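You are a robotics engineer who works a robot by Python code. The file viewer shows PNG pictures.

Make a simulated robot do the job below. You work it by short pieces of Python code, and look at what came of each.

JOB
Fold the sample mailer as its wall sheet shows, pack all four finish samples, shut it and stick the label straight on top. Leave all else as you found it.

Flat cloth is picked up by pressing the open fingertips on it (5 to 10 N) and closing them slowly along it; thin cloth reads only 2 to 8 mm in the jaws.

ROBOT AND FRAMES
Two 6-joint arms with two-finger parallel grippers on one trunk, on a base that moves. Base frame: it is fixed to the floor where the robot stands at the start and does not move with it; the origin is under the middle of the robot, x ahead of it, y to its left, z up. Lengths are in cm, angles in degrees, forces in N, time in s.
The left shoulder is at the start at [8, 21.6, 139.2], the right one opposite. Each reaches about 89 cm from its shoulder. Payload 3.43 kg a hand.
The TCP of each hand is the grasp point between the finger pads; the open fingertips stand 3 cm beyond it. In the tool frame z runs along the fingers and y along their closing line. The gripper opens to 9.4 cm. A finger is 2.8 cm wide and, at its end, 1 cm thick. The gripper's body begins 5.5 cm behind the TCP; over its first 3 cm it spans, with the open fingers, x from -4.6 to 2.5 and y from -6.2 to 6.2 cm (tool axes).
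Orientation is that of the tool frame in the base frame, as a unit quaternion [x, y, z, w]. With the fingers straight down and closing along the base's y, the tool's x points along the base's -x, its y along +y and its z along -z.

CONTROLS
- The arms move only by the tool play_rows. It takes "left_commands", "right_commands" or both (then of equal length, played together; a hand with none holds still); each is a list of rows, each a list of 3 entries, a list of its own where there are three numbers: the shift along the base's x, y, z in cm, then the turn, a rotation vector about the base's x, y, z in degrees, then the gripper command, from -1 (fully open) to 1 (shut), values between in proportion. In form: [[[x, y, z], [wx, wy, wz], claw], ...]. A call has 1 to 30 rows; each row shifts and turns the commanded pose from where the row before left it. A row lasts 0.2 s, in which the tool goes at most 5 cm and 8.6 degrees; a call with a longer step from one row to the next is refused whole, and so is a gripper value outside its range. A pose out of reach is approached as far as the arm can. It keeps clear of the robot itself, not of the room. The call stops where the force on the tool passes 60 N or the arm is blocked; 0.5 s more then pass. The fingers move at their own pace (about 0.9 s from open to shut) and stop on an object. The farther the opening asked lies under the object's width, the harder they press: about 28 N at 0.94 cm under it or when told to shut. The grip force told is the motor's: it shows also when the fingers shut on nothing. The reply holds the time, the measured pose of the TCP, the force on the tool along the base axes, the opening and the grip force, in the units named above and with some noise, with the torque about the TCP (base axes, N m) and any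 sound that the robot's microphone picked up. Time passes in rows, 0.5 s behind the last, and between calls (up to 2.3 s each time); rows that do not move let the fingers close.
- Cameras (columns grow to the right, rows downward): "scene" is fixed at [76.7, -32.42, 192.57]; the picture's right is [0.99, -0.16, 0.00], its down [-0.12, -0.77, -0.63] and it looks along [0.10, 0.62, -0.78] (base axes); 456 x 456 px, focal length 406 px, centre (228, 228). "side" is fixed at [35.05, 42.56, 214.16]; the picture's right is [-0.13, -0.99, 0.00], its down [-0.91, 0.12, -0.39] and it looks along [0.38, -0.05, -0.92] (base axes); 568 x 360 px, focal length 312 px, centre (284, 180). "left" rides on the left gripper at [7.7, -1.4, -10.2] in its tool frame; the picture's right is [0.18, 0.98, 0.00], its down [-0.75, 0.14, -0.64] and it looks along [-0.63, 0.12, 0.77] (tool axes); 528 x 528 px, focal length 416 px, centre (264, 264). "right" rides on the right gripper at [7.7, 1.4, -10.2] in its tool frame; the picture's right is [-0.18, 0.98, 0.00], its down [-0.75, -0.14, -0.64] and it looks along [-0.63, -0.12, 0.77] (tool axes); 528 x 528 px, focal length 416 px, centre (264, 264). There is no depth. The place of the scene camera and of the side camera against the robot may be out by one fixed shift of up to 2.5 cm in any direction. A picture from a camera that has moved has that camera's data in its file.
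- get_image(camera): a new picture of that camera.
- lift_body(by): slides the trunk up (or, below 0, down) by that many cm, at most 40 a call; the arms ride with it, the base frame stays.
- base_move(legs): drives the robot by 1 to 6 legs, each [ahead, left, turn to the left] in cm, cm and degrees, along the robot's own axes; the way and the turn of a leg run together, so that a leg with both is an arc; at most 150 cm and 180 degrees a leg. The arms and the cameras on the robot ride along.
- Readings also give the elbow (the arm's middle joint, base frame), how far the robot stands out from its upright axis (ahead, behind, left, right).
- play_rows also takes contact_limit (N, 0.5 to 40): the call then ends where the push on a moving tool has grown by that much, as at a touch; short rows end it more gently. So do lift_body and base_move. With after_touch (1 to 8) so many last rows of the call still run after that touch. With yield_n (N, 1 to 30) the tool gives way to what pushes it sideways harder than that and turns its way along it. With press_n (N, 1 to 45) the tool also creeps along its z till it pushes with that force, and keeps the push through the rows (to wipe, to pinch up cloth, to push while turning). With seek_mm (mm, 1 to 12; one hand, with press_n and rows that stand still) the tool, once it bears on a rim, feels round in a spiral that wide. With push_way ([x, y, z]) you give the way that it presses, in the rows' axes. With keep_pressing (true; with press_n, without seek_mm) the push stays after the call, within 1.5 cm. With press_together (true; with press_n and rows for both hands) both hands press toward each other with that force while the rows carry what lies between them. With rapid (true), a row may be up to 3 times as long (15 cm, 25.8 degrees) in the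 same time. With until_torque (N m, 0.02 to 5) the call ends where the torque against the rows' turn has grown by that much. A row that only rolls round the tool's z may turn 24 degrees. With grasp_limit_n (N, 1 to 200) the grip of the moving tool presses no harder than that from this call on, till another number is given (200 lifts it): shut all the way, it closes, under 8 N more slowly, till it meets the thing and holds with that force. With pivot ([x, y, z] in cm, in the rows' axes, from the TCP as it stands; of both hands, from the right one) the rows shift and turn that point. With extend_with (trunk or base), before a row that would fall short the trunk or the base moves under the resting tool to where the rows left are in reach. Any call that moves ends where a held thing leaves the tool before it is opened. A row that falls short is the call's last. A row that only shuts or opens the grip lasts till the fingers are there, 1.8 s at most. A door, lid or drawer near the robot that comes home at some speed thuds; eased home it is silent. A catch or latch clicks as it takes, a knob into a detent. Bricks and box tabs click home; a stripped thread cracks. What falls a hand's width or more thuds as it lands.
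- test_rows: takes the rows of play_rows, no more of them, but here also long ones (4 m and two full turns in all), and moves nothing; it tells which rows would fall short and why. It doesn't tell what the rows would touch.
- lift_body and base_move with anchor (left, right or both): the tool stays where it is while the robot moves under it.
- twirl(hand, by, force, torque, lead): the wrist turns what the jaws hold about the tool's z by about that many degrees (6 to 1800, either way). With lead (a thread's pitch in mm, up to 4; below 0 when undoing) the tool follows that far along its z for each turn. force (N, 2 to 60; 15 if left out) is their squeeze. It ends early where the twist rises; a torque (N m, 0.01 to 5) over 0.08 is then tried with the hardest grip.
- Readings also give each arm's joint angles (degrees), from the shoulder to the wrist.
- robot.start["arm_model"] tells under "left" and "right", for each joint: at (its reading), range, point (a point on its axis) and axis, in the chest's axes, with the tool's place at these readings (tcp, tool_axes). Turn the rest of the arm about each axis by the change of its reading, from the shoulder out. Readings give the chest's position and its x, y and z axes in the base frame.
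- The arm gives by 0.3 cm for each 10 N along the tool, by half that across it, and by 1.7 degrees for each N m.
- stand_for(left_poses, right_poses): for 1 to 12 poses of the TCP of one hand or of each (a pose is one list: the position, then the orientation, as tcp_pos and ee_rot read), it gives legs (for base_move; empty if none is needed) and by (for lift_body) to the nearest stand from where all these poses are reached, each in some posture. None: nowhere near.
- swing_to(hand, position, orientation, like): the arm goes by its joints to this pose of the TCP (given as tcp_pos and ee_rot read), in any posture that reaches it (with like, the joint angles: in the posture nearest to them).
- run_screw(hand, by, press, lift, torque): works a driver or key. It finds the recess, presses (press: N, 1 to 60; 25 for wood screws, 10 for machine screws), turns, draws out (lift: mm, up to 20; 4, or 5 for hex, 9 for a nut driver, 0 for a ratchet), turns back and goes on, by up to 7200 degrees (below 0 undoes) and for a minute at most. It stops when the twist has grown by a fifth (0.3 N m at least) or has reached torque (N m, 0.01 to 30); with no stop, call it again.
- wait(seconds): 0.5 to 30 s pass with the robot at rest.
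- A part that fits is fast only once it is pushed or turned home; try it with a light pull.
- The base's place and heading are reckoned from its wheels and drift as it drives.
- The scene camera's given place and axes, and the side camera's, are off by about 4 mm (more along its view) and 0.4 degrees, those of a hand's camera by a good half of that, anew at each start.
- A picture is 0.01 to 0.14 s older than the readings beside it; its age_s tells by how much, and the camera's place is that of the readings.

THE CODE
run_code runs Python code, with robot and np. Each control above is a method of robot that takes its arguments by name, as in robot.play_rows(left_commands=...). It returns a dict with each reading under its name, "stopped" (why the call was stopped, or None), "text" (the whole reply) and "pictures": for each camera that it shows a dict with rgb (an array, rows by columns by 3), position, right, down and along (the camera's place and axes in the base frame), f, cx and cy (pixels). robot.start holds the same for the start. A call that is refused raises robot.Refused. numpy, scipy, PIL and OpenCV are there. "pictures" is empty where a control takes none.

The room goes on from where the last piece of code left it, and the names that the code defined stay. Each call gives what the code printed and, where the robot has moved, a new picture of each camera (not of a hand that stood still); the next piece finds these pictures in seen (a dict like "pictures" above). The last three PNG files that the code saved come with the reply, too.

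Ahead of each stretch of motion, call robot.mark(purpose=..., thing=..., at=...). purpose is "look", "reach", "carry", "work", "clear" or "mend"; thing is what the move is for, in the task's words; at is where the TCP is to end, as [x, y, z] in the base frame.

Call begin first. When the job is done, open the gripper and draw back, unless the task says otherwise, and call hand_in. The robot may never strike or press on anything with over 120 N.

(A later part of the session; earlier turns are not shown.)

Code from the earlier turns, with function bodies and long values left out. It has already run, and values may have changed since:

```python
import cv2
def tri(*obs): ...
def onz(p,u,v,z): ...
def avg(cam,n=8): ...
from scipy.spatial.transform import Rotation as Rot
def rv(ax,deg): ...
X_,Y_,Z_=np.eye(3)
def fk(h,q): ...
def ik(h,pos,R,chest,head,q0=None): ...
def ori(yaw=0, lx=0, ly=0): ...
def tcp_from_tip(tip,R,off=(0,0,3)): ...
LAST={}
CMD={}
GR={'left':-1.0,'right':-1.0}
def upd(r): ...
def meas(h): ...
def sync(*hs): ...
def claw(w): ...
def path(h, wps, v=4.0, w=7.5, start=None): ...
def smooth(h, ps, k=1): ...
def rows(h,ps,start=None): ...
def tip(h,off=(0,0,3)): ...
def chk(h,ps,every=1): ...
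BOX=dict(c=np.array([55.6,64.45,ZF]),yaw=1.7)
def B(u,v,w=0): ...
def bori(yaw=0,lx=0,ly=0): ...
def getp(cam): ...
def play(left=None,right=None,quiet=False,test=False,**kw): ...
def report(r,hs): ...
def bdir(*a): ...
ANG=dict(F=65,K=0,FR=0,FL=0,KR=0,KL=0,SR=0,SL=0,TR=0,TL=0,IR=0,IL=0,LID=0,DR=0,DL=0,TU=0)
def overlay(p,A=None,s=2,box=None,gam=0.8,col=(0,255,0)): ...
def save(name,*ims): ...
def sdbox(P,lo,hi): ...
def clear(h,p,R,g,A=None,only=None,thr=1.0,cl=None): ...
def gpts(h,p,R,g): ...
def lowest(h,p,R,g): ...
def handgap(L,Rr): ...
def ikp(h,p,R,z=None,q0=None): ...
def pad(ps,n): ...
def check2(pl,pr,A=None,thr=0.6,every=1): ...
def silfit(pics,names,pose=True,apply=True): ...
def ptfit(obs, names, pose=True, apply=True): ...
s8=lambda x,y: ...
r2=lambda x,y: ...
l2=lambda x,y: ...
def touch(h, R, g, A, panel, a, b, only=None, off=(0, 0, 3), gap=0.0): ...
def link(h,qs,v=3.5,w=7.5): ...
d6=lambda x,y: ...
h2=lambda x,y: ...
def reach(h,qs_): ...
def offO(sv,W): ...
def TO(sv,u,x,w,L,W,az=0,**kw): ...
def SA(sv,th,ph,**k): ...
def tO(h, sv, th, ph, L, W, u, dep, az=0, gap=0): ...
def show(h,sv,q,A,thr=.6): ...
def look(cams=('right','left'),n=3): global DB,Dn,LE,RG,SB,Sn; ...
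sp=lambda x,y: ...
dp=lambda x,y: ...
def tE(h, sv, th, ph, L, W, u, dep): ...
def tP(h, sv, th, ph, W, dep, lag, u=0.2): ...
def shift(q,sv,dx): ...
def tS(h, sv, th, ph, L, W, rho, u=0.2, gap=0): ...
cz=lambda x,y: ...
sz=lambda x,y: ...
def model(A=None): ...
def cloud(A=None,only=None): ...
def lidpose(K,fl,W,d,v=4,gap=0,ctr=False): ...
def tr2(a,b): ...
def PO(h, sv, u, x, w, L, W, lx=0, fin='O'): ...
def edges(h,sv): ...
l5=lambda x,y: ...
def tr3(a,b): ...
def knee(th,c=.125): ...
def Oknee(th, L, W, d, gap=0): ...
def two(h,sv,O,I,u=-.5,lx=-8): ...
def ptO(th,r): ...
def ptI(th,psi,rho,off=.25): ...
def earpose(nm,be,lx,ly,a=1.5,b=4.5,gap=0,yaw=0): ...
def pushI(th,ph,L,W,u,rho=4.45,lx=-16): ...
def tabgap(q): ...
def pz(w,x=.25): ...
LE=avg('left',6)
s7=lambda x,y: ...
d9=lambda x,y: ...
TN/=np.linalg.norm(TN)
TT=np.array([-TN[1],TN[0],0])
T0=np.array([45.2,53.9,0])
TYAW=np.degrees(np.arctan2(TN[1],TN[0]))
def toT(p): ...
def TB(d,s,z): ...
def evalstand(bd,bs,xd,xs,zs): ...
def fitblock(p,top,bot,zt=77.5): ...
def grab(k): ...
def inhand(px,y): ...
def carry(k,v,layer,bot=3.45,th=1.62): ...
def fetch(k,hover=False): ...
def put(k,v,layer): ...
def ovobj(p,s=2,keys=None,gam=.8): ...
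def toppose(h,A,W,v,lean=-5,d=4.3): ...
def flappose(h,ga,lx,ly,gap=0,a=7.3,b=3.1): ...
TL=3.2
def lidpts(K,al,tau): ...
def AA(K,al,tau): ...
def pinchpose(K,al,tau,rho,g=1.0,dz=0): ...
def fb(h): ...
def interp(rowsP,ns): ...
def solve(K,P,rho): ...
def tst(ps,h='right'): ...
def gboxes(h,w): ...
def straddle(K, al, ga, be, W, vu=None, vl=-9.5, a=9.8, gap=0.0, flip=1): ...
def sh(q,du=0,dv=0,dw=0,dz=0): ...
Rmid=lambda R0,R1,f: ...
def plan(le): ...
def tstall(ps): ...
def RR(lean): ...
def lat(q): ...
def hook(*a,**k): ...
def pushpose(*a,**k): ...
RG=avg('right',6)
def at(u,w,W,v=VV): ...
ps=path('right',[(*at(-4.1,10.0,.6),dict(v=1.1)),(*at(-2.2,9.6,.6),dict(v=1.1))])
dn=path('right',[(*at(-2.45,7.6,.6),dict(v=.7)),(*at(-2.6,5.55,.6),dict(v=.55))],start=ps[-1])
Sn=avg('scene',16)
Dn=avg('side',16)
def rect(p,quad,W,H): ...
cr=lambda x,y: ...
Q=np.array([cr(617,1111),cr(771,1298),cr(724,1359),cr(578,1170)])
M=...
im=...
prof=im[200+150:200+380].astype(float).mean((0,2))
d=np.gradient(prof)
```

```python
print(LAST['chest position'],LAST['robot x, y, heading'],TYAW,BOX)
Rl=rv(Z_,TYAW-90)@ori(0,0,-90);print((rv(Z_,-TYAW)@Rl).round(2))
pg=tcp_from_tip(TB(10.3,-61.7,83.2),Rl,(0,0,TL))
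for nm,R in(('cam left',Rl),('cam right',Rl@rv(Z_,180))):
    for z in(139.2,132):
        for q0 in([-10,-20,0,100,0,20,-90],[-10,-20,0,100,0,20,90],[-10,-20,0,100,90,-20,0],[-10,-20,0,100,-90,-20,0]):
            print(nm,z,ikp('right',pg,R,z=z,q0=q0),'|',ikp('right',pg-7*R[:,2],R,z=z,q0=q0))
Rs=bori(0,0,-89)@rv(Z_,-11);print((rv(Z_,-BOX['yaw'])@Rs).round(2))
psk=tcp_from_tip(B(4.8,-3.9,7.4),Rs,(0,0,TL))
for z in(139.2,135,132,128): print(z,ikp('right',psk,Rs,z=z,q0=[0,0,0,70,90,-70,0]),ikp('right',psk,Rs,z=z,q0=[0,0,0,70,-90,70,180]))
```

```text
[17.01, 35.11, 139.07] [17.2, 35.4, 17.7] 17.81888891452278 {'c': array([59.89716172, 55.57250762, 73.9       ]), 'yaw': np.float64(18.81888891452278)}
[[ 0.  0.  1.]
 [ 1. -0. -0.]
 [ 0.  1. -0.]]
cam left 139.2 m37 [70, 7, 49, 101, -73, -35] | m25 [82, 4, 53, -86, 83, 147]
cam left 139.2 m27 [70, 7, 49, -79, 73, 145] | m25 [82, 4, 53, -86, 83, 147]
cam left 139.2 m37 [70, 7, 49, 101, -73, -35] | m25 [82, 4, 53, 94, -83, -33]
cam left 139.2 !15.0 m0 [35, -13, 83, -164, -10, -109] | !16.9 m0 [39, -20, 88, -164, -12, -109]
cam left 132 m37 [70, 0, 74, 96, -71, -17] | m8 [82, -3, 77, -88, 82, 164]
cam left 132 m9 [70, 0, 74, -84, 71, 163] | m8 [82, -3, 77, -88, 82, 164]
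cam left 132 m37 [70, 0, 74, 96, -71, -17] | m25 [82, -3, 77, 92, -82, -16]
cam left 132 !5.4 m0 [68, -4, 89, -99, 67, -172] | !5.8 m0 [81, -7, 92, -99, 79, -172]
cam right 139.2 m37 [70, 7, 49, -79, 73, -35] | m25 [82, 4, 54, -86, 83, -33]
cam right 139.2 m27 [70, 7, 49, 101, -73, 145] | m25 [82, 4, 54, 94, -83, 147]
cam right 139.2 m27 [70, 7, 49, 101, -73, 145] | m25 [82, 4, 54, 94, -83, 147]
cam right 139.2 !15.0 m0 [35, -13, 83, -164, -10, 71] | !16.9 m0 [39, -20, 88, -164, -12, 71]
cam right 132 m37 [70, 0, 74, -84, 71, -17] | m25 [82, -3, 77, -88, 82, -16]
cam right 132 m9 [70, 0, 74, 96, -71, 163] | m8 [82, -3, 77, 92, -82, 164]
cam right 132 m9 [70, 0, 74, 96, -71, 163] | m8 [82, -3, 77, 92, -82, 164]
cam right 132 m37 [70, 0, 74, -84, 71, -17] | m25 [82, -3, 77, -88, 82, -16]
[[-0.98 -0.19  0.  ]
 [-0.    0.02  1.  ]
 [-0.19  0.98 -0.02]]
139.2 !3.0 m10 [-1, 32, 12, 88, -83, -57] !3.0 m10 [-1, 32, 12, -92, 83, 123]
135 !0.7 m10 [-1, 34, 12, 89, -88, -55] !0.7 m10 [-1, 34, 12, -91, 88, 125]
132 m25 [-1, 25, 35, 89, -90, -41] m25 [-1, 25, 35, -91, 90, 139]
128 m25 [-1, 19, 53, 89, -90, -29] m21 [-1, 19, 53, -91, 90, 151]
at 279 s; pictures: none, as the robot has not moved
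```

```python
DZ=8.0
# real left command
pm,Rm=meas('left');c=CMD['left'][0].copy();c[2]=pm[2]-.85;CMD['left']=(c,CMD['left'][1])
Rh=bori(0,-12,4);qLh=(tcp_from_tip(B(-2,1,15+DZ),Rh,(0,0,TL)),Rh,claw(3.6))
pl=path('left',[(c+[0,0,1.3],None,None,dict(v=.7)),(c+np.array(bdir(0,1,5)),Rmid(CMD['left'][1],Rh,.1),None,dict(v=2)),(c+np.array(bdir(-1,-1,12)),Rmid(CMD['left'][1],Rh,.45),claw(3.3),dict(v=2)),(*qLh,dict(v=2))])
pl=pl[:2]+smooth('left',pl,2)[2:]
qpre=(tcp_from_tip(TB(2.5,-61.7,83.2+DZ),Rl,(0,0,TL)),Rl,claw(2.6))
ch=np.array(LAST['chest position']);hd=LAST['robot x, y, heading'][2]
qa=np.array(LAST['right_joint angles'],float);qb=ik('right',qpre[0],qpre[1],ch,hd,[80,4,0,53,94,-83,-33])[0];print(qb.round())
p0,R0_=CMD['right']
def Rj(f): return rv(Z_,hd)@fk('right',qa+(qb-qa)*f)[1]
def Pj(f): return ch+rv(Z_,hd)@fk('right',qa+(qb-qa)*f)[0]
for f in(0,.25,.5,.75,1): print(f,toT(Pj(f)).round(0),(rv(Z_,-TYAW)@Rj(f))[:,[0,2]].T.round(1).tolist())
print('turn',np.degrees(Rot.from_matrix(Rl@R0_.T).magnitude()),[ (rv(Z_,-TYAW)@Rmid(R0_,Rl,f))[:,[0,2]].T.round(1).tolist() for f in(.25,.5,.75)])
```

```text
[ 84.  -4.   0.  80.  92. -84. -14.]
0 [ 9. -1. 82.] [[0.2, -0.9, -0.3], [0.6, 0.3, -0.7]]
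0.25 [ 15. -18.  77.] [[-0.6, -0.7, -0.5], [0.5, 0.2, -0.9]]
0.5 [ 15. -32.  77.] [[-0.9, 0.1, -0.5], [0.5, 0.4, -0.8]]
0.75 [ 11. -47.  83.] [[-0.6, 0.8, -0.2], [0.8, 0.4, -0.5]]
1 [ -1. -62.  91.] [[0.0, 1.0, -0.0], [1.0, 0.0, 0.0]]
turn 172.30157482628937 [[[-0.1, -0.6, -0.8], [0.7, 0.6, -0.5]], [[-0.3, 0.1, -1.0], [0.8, 0.5, -0.2]], [[-0.2, 0.7, -0.6], [0.9, 0.3, 0.0]]]
at 279 s; pictures: none, as the robot has not moved
```

```python
def Rjc(f):
    # joint-like turn, exact at both ends
    E0=Rot.from_matrix(R0_@Rj(0).T).as_rotvec();E1=Rot.from_matrix(Rl@Rj(1).T).as_rotvec()
    return Rot.from_rotvec((1-f)*E0+f*E1).as_matrix()@Rj(f)
fs=np.linspace(0,1,201);Rs_=[Rjc(f) for f in fs];ang=np.r_[0,np.cumsum([np.degrees(Rot.from_matrix(a@b.T).magnitude()) for a,b in zip(Rs_[1:],Rs_[:-1])])];print(ang[-1])
N=int(np.ceil(ang[-1]/8.2));pr=[(p0+[0,0,1.2],R0_,GR['right'])]
for i in range(1,N+1):
    s=i/N;f=np.interp(s*ang[-1],ang,fs);e=s*s*(3-2*s)*.6+.4*s
    pr.append((p0+(qpre[0]-p0)*e+np.array([0,0,1.2*(1-s)+4.5*(1-np.exp(-i/1.6))*(1-s)]),Rjc(f),GR['right']+(qpre[2]-GR['right'])*s))
print(len(pl),len(pr),max(np.linalg.norm(x[0]) for x in rows('right',pr)),max(np.linalg.norm(x[1]) for x in rows('right',pr)))
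check2(pl,pr,thr=.8)
print([min(lowest('right',*q).values()) for q in pr[::3]])
print(play(left=pl,right=pr,test=True))
```

```text
198.87447174982168
18 26 3.2341859773972437 7.9544659370186155
hand gap min 8.0
   left 0 [(-0.26, 'SL', 'fm'), (-0.25, 'IL', 'fmt'), (-0.25, 'TL', 'fm')]
   left 1 [(-0.09, 'TL', 'fmt'), (-0.03, 'IL', 'fmt'), (0.14, 'TL', 'fm')]
left n 18 max err 0.11 min margin 0 [ -21.    5.    0.  122.   -1. -115.   22.]
   right 0 [(0.69, 'LID', 'fpt')]
right n 26 max err 0.00 min margin 16 [ 84.  -4.   0.  80.  92. -84. -14.]
[6.0, 9.7, 10.6, 11.5, 11.9, 12.6, 13.3, 13.0, 11.6]
right hand would fall short: row 14, 15, 16, 17, 18, 19, 20, 21, 22, 23, 24, 25, 26 (row 14: the arm would meet the robot's body; short by 1.8 cm and 4.0 degrees; another posture of the arm reaches the last pose; with extend_with the robot looks for a place from which the rows are in reach)
False
at 279 s; pictures: scene, side
```

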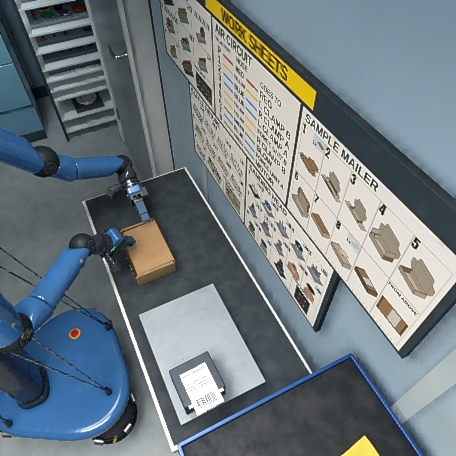

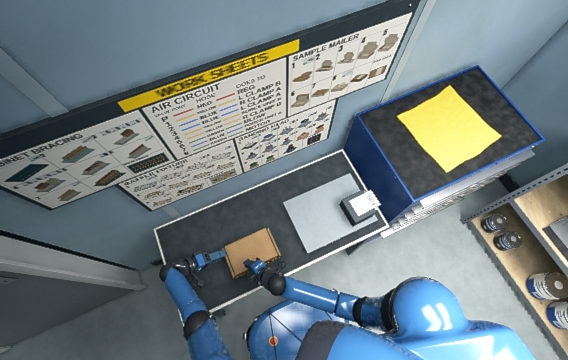

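```python
def mkpr(bul,lift=4.5):
    pr=[(p0+[0,0,1.2],R0_,GR['right'])]
    for i in range(1,N+1):
        s=i/N;f=np.interp(s*ang[-1],ang,fs);e=s*s*(3-2*s)*.4+.6*s
        pr.append((p0+(qpre[0]-p0)*e+bul*np.sin(np.pi*s)*TN+np.array([0,0,1.2*(1-s)+lift*(1-np.exp(-i/1.6))*(1-s)]),Rjc(f),GR['right']+(qpre[2]-GR['right'])*s))
    return pr
def dispgap(q):
    P=np.vstack(list(gpts('right',*q).values()));Q=np.stack([(P-T0)@TN,(P-T0)@TT,P[:,2]],1)
    return round(float(sdbox(Q,(6,-63,75),(18.3,-48.2,83.4)).min()),1),round(float(sdbox(Q,(-1,-140,0),(50,-69.5,94)).min()),1)
for bul in(5,8,11):
    pr=mkpr(bul);print(bul,tst(pr)[:120],np.min([dispgap(q) for q in pr],0))
    q=qa;o=[]
    for x in pr[::3]:
        q=ik('right',x[0],x[1],ch,hd,q)[0];o.append(q[[0,1,3]].round().astype(int).tolist())
    print(o)
Rh=bori(0,-22,6);qLh=(tcp_from_tip(B(-2,1,14+DZ),Rh,(0,0,TL)),Rh,claw(3.6))
pl=path('left',[(c+[0,0,1.3],None,None,dict(v=.7)),(c+np.array(bdir(0,1,5)),Rmid(CMD['left'][1],Rh,.1),None,dict(v=2)),(c+np.array(bdir(-1.5,-1,12)),Rmid(CMD['left'][1],Rh,.45),claw(3.3),dict(v=2)),(*qLh,dict(v=2))])
pl=pl[:2]+smooth('left',pl,2)[2:];chk('left',pl);print(tst(pl,'left'))
```

```text
5 every row is in reach [3.9 5.7]
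[[-48, -6, 93], [-40, -8, 105], [-27, -10, 112], [-9, -13, 116], [14, -15, 117], [37, -13, 113], [57, -10, 105], [72, -6, 95], [82, -4, 83]]
8 every row is in reach [3.9 5.5]
[[-48, -6, 93], [-39, -6, 104], [-25, -7, 109], [-8, -9, 112], [12, -10, 113], [34, -10, 110], [54, -8, 103], [70, -6, 94], [81, -4, 83]]
11 every row is in reach [3.9 5.3]
[[-48, -6, 93], [-37, -5, 103], [-24, -5, 106], [-7, -5, 108], [11, -6, 108], [31, -6, 106], [50, -5, 101], [67, -5, 93], [80, -4, 83]]
left n 17 max err 0.00 min margin 13 [ -23.   -2.    0.  127.   -4. -102.   24.]
every row is in reach
at 279 s; pictures: scene, side
```

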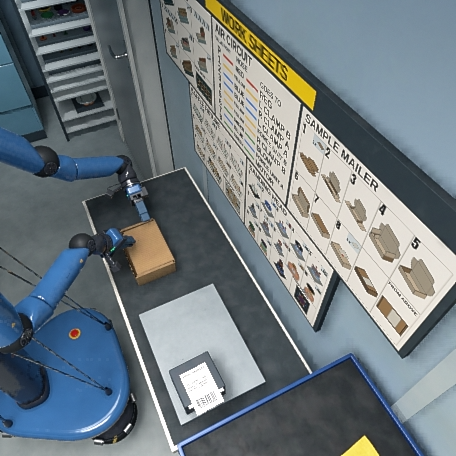

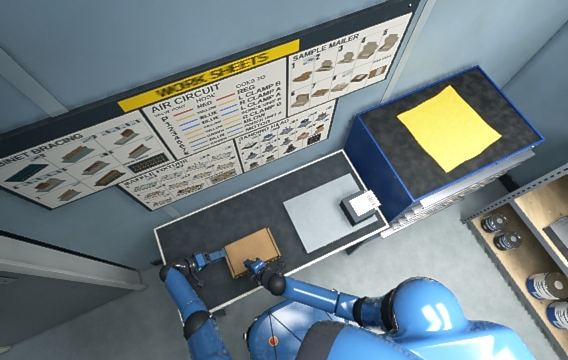

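```python
pr=mkpr(6);print(min(handgap(a,b) for a,b in zip(pad(pl,len(pr)),pr)))
robot.mark(purpose='reach',thing='label',at=[float(x) for x in tcp_from_tip(TB(10.3,-61.7,83.2),Rl,(0,0,TL))])
if play(left=pl,right=pr,test=True): r=play(left=pl,right=pr)
look();RGa=avg('right',6)
save('a.png',ovobj(RGa,2,['label'],gam=.9));save('c.png',overlay(LE,s=2,gam=.7))
```

```text
8.0
left tcp [56.61 55.89 98.69] tipB [-1.89  1.07 22.02] err [ 0.16  0.11 -0.16] 0.3deg F [-0.3, 0.4, -0.2] T [0.06, 0.02, 0.0] w 3.6 gf 0.0 q [-24, -2, 0, 127, -4, -102, 24]
right tcp [63.22 -5.01 91.17] tipB [-13.4  -58.46  17.28] err [-0.19  0.04 -0.03] 0.4deg F [0.1, 0.3, 0.1] T [-0.07, 0.04, 0.01] w 2.57 gf 0.0 q [85, -4, 0, 79, 91, -85, -14]
    clock: 286.1
at 286 s; pictures: scene, right, left, side, b.png, a.png, c.png
```

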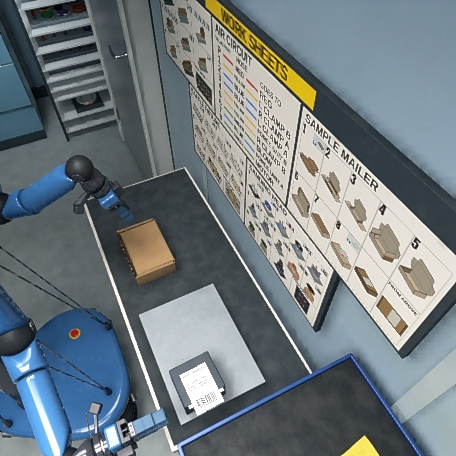

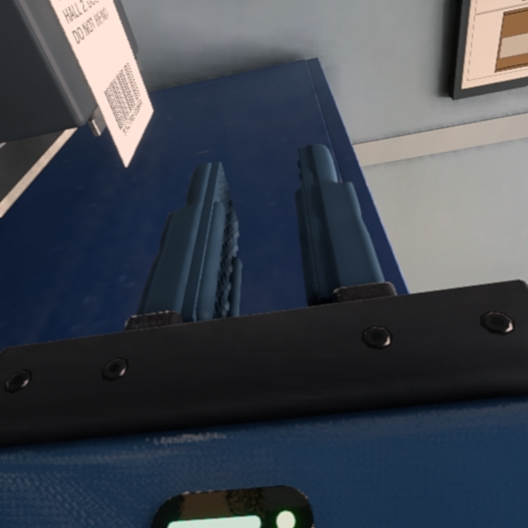

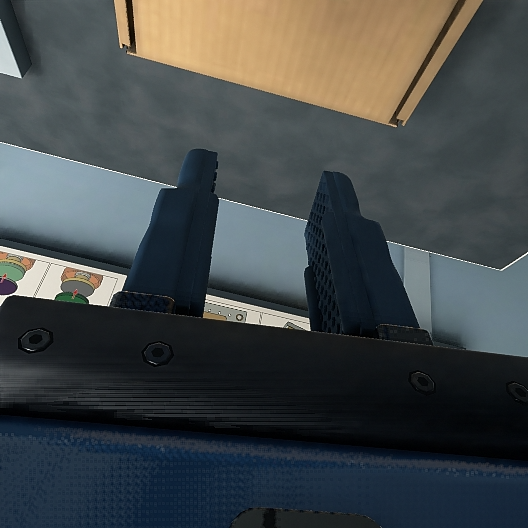

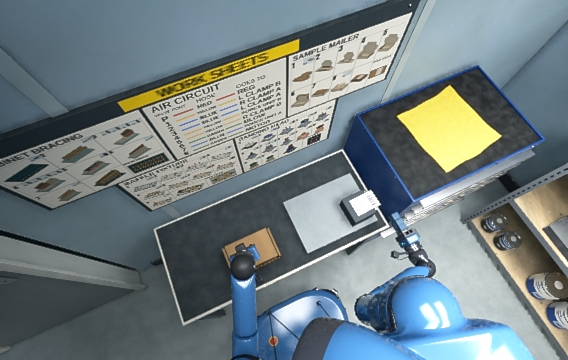

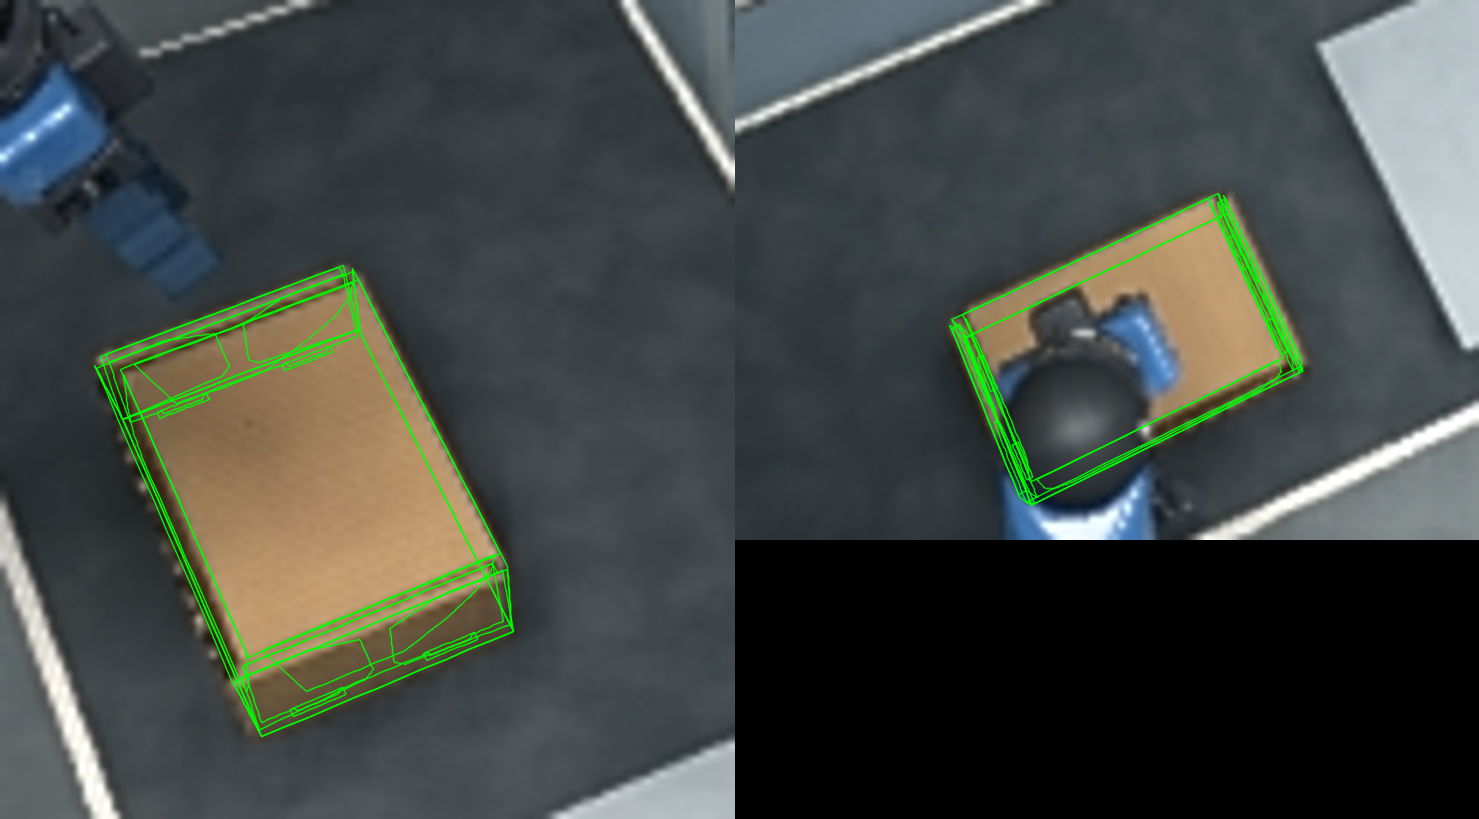

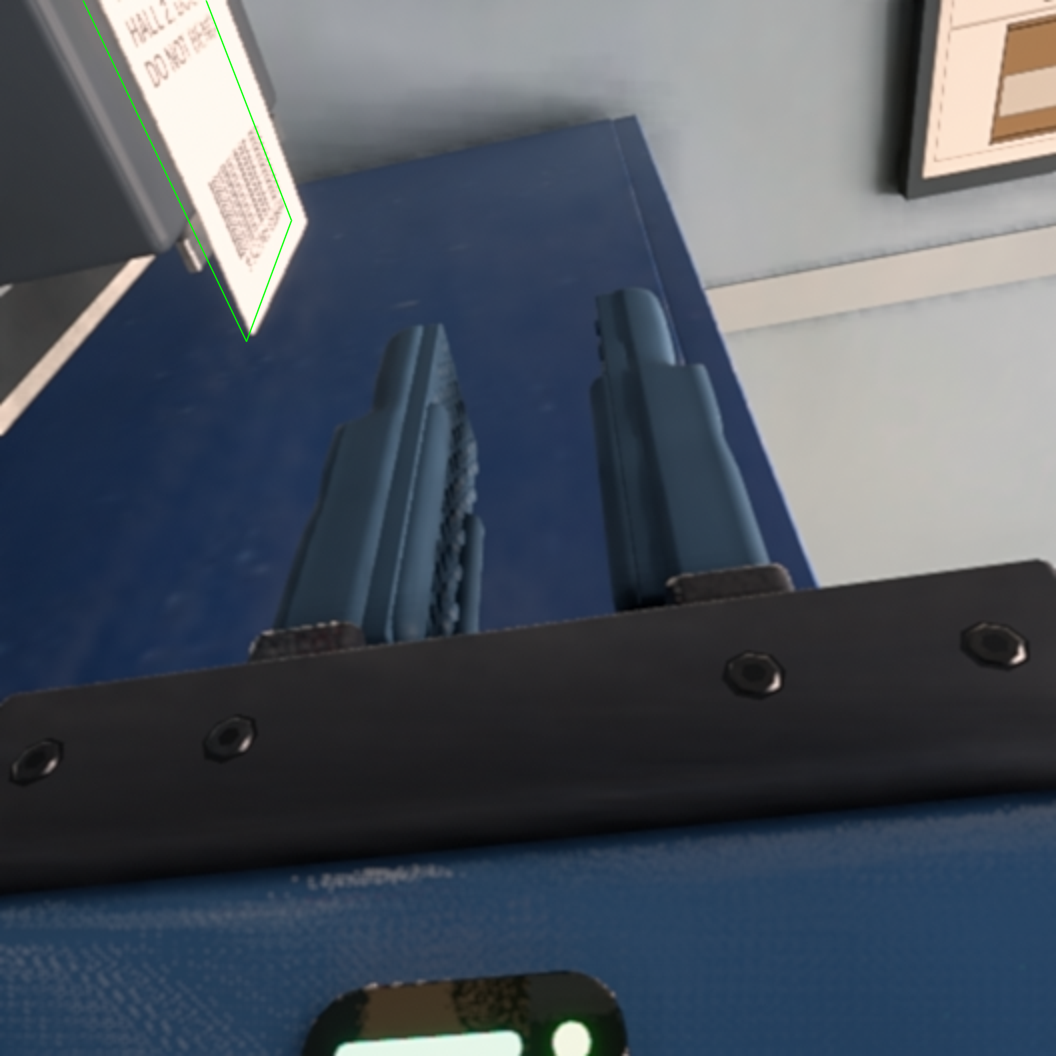

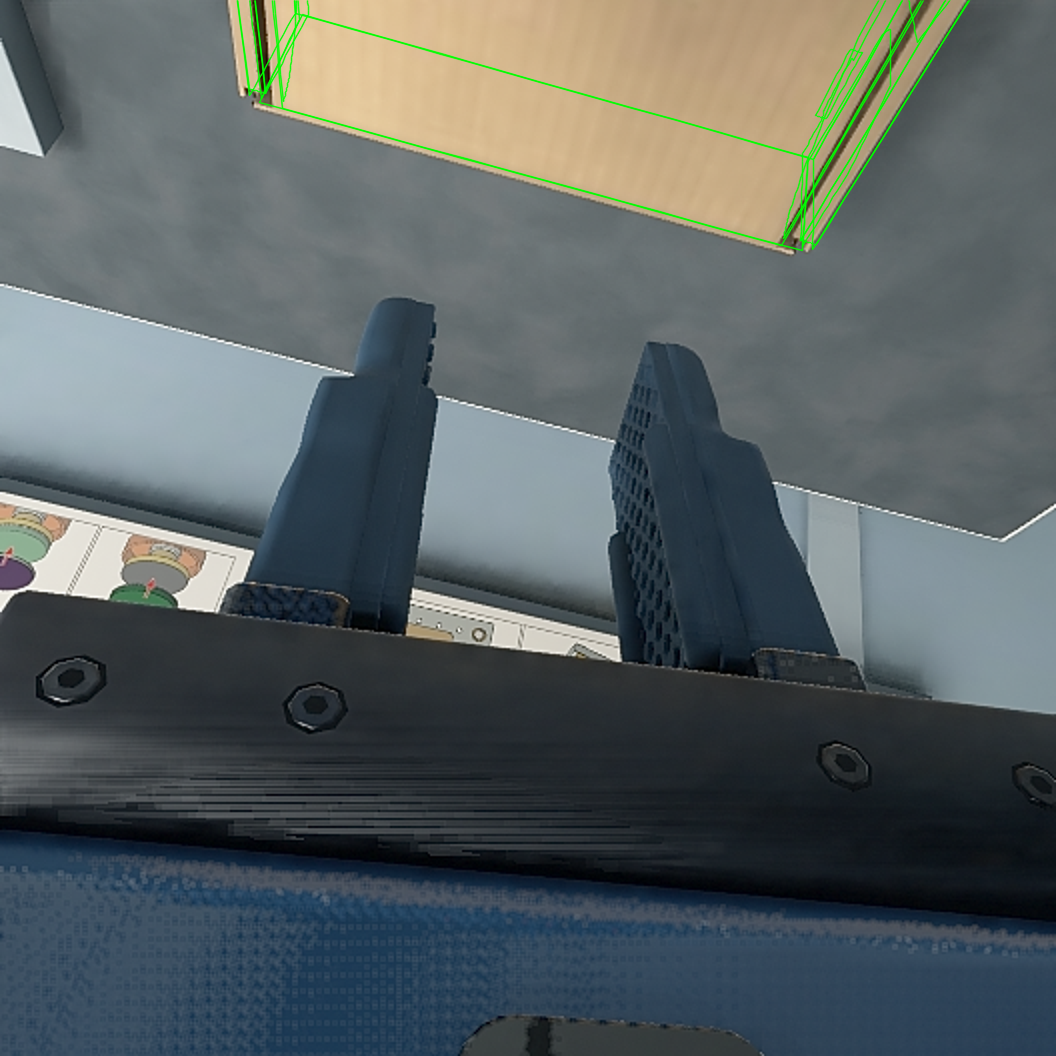

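```python
LEa=LE
robot.mark(purpose='reach',thing='label',at=[float(x) for x in qpre[0]-[0,0,DZ]])
r=upd(robot.lift_body(by=-DZ));sync();report(r,['left','right']);print(LAST['chest position'],toT(tip('right',(0,0,TL))))
look();RGb_=avg('right',6)
save('a.png',overlay(RGa,False,s=6,box=(60,60,180,190),gam=1.1),overlay(RGb_,False,s=6,box=(190,0,310,170),gam=1.1));save('c.png',overlay(LE,s=2,box=(0,0,528,330),gam=.7))
```

```text
left tcp [56.43 55.93 90.71] tipB [-2.05  1.17 14.04] err [0. 0. 0.] 0.0deg F [-0.1, -0.2, 0.8] T [-0.01, 0.02, 0.01] w 3.6 gf 0.1 q [-24, -3, 0, 127, -4, -102, 24]
right tcp [63.17 -5.01 83.17] tipB [-13.45 -58.45   9.28] err [0. 0. 0.] 0.0deg F [-0.4, 0.4, -0.1] T [-0.01, 0.01, 0.04] w 2.57 gf 0.1 q [85, -4, 0, 79, 91, -85, -14]
    clock: 287.6
[17.37, 35.52, 131.09] [  2.28093115 -61.57595618  83.17931384]
at 288 s; pictures: scene, right, left, side, b.png, a.png, c.png
```

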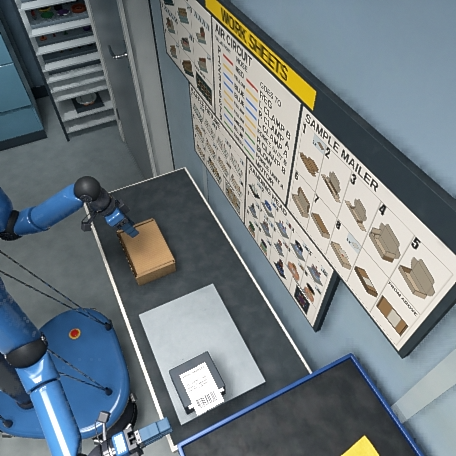

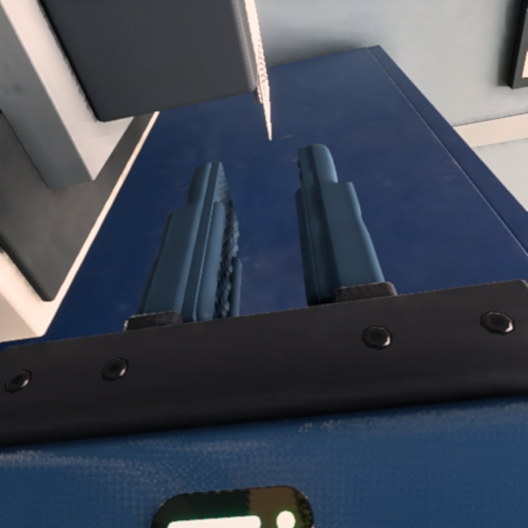

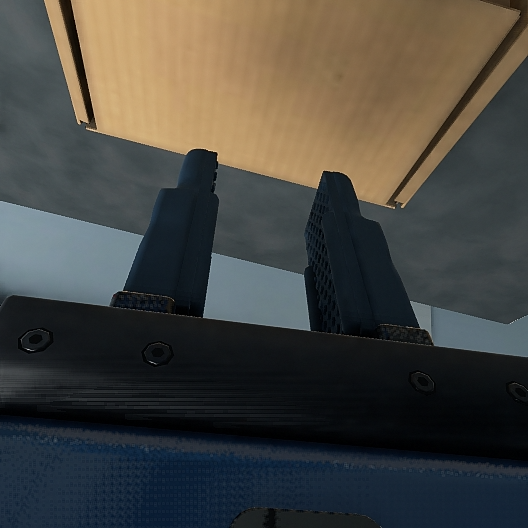

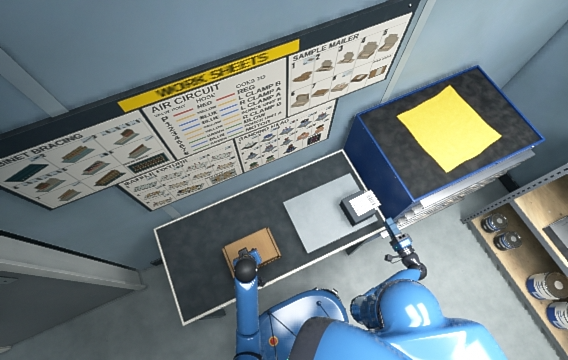

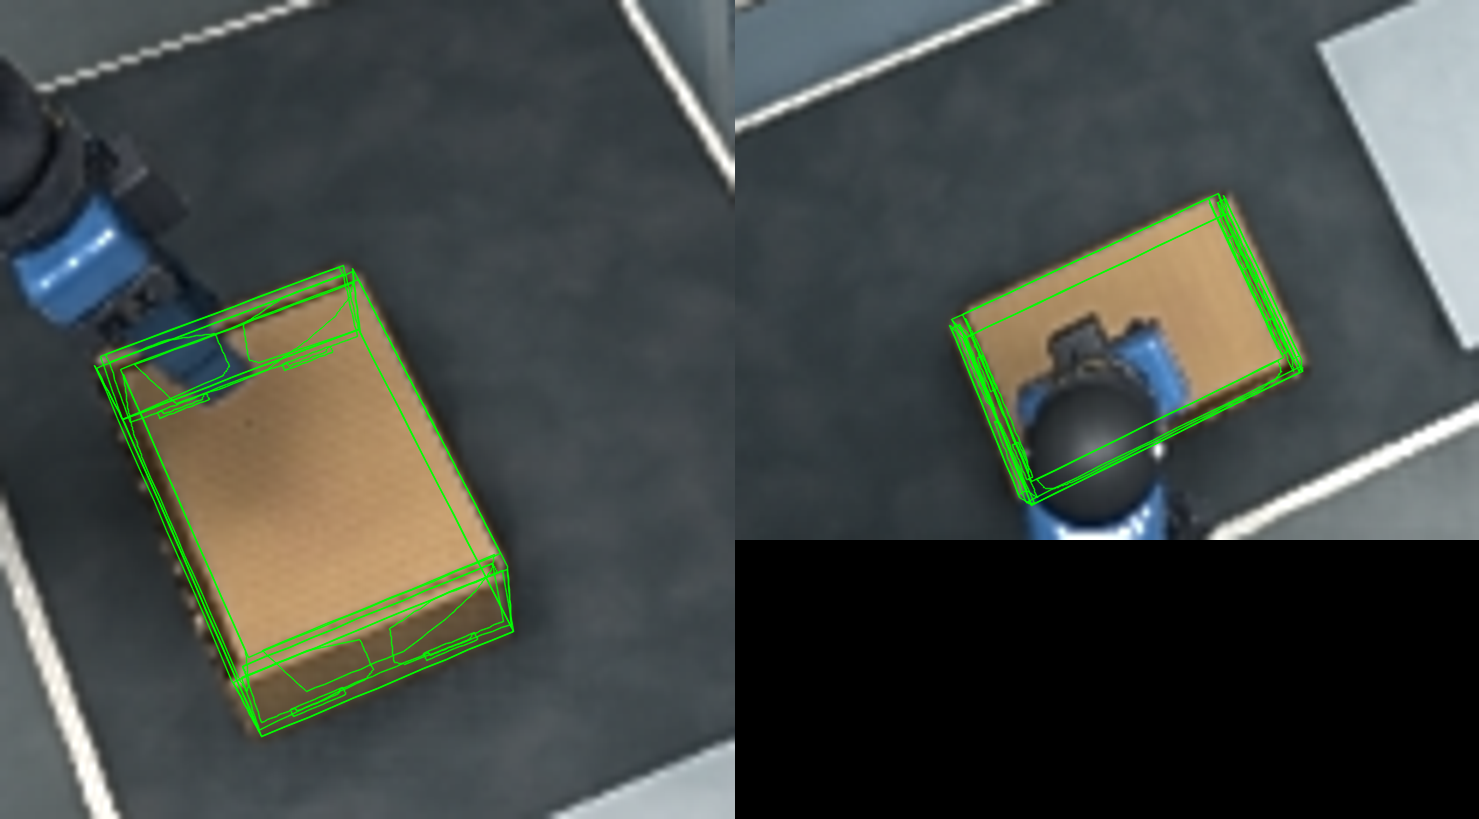

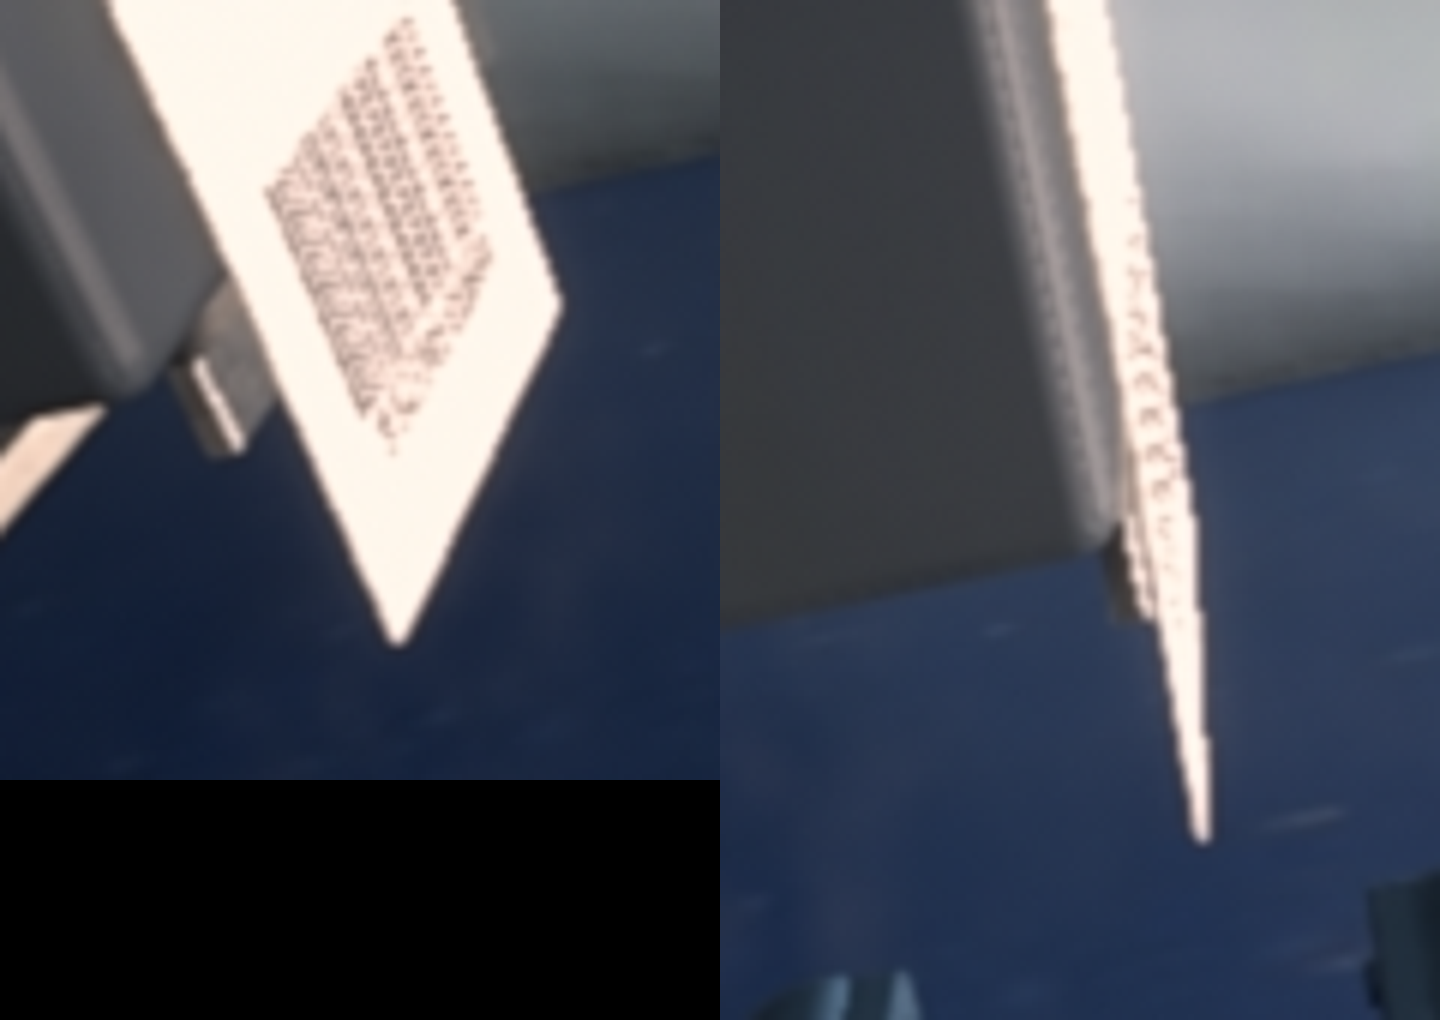

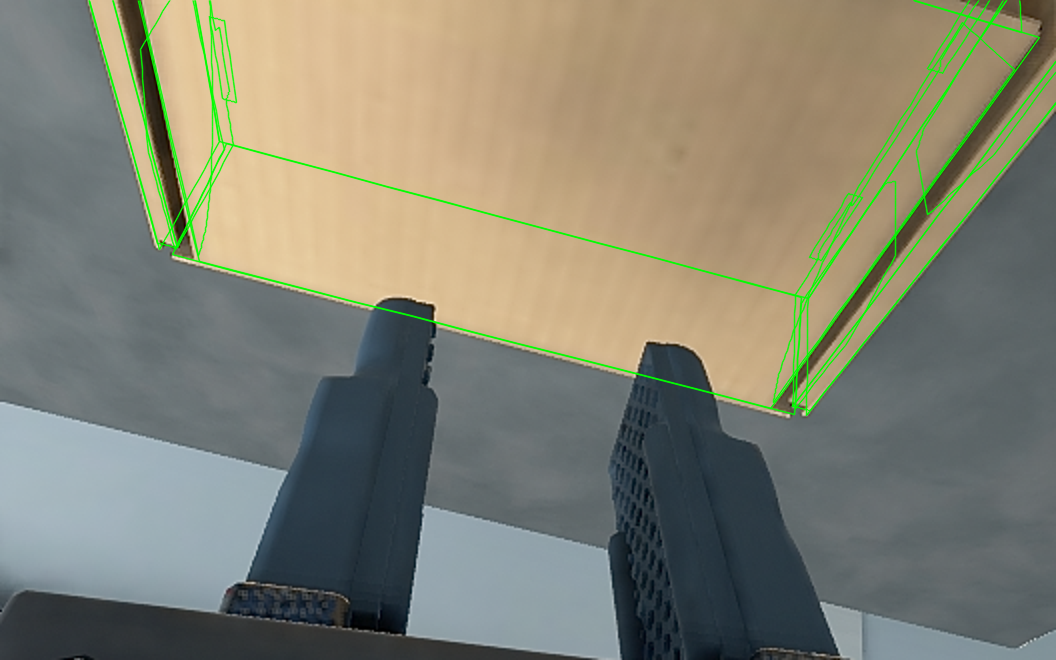

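```python
ca,e=tri((RGa,126.3,168.0),(RGb_,270.5,141.0));print('corner',toT(ca).round(2),np.round(e,2))
cb,e=tri((RGa,100.5,135.0),(RGb_,261.2,102.5));print('bar',toT(cb).round(2),np.round(e,2))
z=ca[2]
c2=onz(RGa,154.2,110.5,z);c3=onz(RGa,77.8,60,z);c4=onz(RGa,136.2,60,z);print('far corner',toT(c2).round(2),'front edge',toT(c3).round(2),'back edge',toT(c4).round(2))
a=toT(c2)-toT(ca);b=toT(c3)-toT(ca);print('width',np.linalg.norm(a),'yaw end',np.degrees(np.arctan2(a[1],a[0])),'yaw side',np.degrees(np.arctan2(b[1],b[0]))-90)
print(toT(RGb_['position']).round(2),[toT(onz(RGb_,190+(x-720)/6,y/6,z)).round(1) for x,y in[(1047,0),(1108,0)]])
Sn=avg('scene',8);im=ovobj(Sn,1,[]);print([toT(onz(Sn,160+x/12,340+y/12,z)).round(2) for x,y in[(228,425),(538,258),(775,740),(442,915)]])
```

```text
corner [  9.58 -62.97  83.19] [0.04 0.04]
bar [  8.44 -60.54  83.19] [0.05 0.05]
far corner [ 17.44 -62.73  83.19] front edge [  9.59 -57.41  83.19] back edge [ 17.55 -59.46  83.19]
width 7.861290839644734 yaw end 1.757923984651005 yaw side -0.08131894800372663
[-11.14 -53.85  84.68] [array([ 10.6, -56.6,  83.2]), array([ 19.9, -57.9,  83.2])]
[array([  8.17, -50.94,  83.19]), array([ 15.91, -50.56,  83.19]), array([ 16.17, -62.36,  83.19]), array([  8.38, -62.42,  83.19])]
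at 288 s; pictures: none, as the robot has not moved
```

```python
def avgp(cam,n=10):
    ps=[getp(cam) for i in range(n)];p=dict(ps[-1]);p['rgb']=np.mean([np.asarray(q['rgb'],float) for q in ps],0)
    print('spread',np.std([q['position'] for q in ps],0).round(3),np.std([q['along'] for q in ps],0).round(4))
    for k in('position','right','down','along'): p[k]=np.mean([q[k] for q in ps],0)
    return p
Pb=avgp('right');Pa=dict(Pb);Pa['position']=Pb['position']+[0,0,8.0]
print((np.array(RGa['position'])-Pa['position']).round(2),(np.array(RGa['along'])-Pa['along']).round(4),(np.array(RGb_['along'])-Pb['along']).round(4))
ca,e=tri((Pa,126.3,168.0),(Pb,270.5,141.0));print('corner',toT(ca).round(2),np.round(e,2))
cb,e=tri((Pa,100.5,135.0),(Pb,261.2,102.5));print('bar',toT(cb).round(2),np.round(e,2))
z=ca[2];c2=onz(Pa,154.2,110.5,z);c3=onz(Pa,77.8,60,z)
a=toT(c2)-toT(ca);b=toT(c3)-toT(ca);print('width',np.linalg.norm(a),'yaw end',np.degrees(np.arctan2(a[1],a[0])),'yaw side',np.degrees(np.arctan2(b[1],b[0]))-90)
```

```text
spread [0. 0. 0.] [0. 0. 0.]
[ 0.03 -0.07  0.07] [-0.0002  0.0004 -0.0018] [-0.  0.  0.]
corner [  9.49 -62.9   83.19] [0.01 0.01]
bar [  8.35 -60.48  83.2 ] [0.03 0.03]
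width 7.867893876332912 yaw end 1.837049102349612 yaw side -0.029652889332879795
at 288 s; pictures: none, as the robot has not moved
```

```python
Rm=meas('right')[1];print(np.degrees(Rot.from_matrix(Rm@Rl.T).as_rotvec()).round(2))
qg=(tcp_from_tip(TB(11.3,-62.4,83.18),Rl,(0,0,TL)),Rl,claw(1.8))
q1=(tcp_from_tip(TB(7.3,-62.35,83.18),Rl,(0,0,TL)),Rl,claw(2.0))
ps=path('right',[(*q1,dict(v=2.6)),(*qg,dict(v=1.4))])
print(dispgap(qg))
robot.mark(purpose='reach',thing='label',at=[float(x) for x in qg[0]])
if play(right=ps,test=True): r=play(right=ps)
print(toT(tip('right',(0,0,TL))).round(2))
RG=avg('right',6);Sn=avg('scene',8);Dn=avg('side',8)
save('a.png',overlay(RG,False,s=4,box=(170,0,370,260),gam=1.0));save('b.png',overlay(Sn,False,s=10,box=(150,350,245,440),gam=1),overlay(Dn,False,s=12,box=(335,175,410,250),gam=1))
```

```text
[ 0.36 -0.06  0.13]
(-2.0, 2.5)
right tcp [72.1  -3.01 83.18] tipB [ -4.35 -59.42   9.28] err [0.09 0.02 0.  ] 0.3deg F [0.2, 0.2, 0.0] T [-0.01, 0.03, -0.01] w 1.77 gf 0.1 q [70, 1, 0, 74, 95, -71, -16]
    clock: 289.6
[ 11.39 -62.39  83.18]
at 290 s; pictures: scene, right, side, a.png, b.png
```

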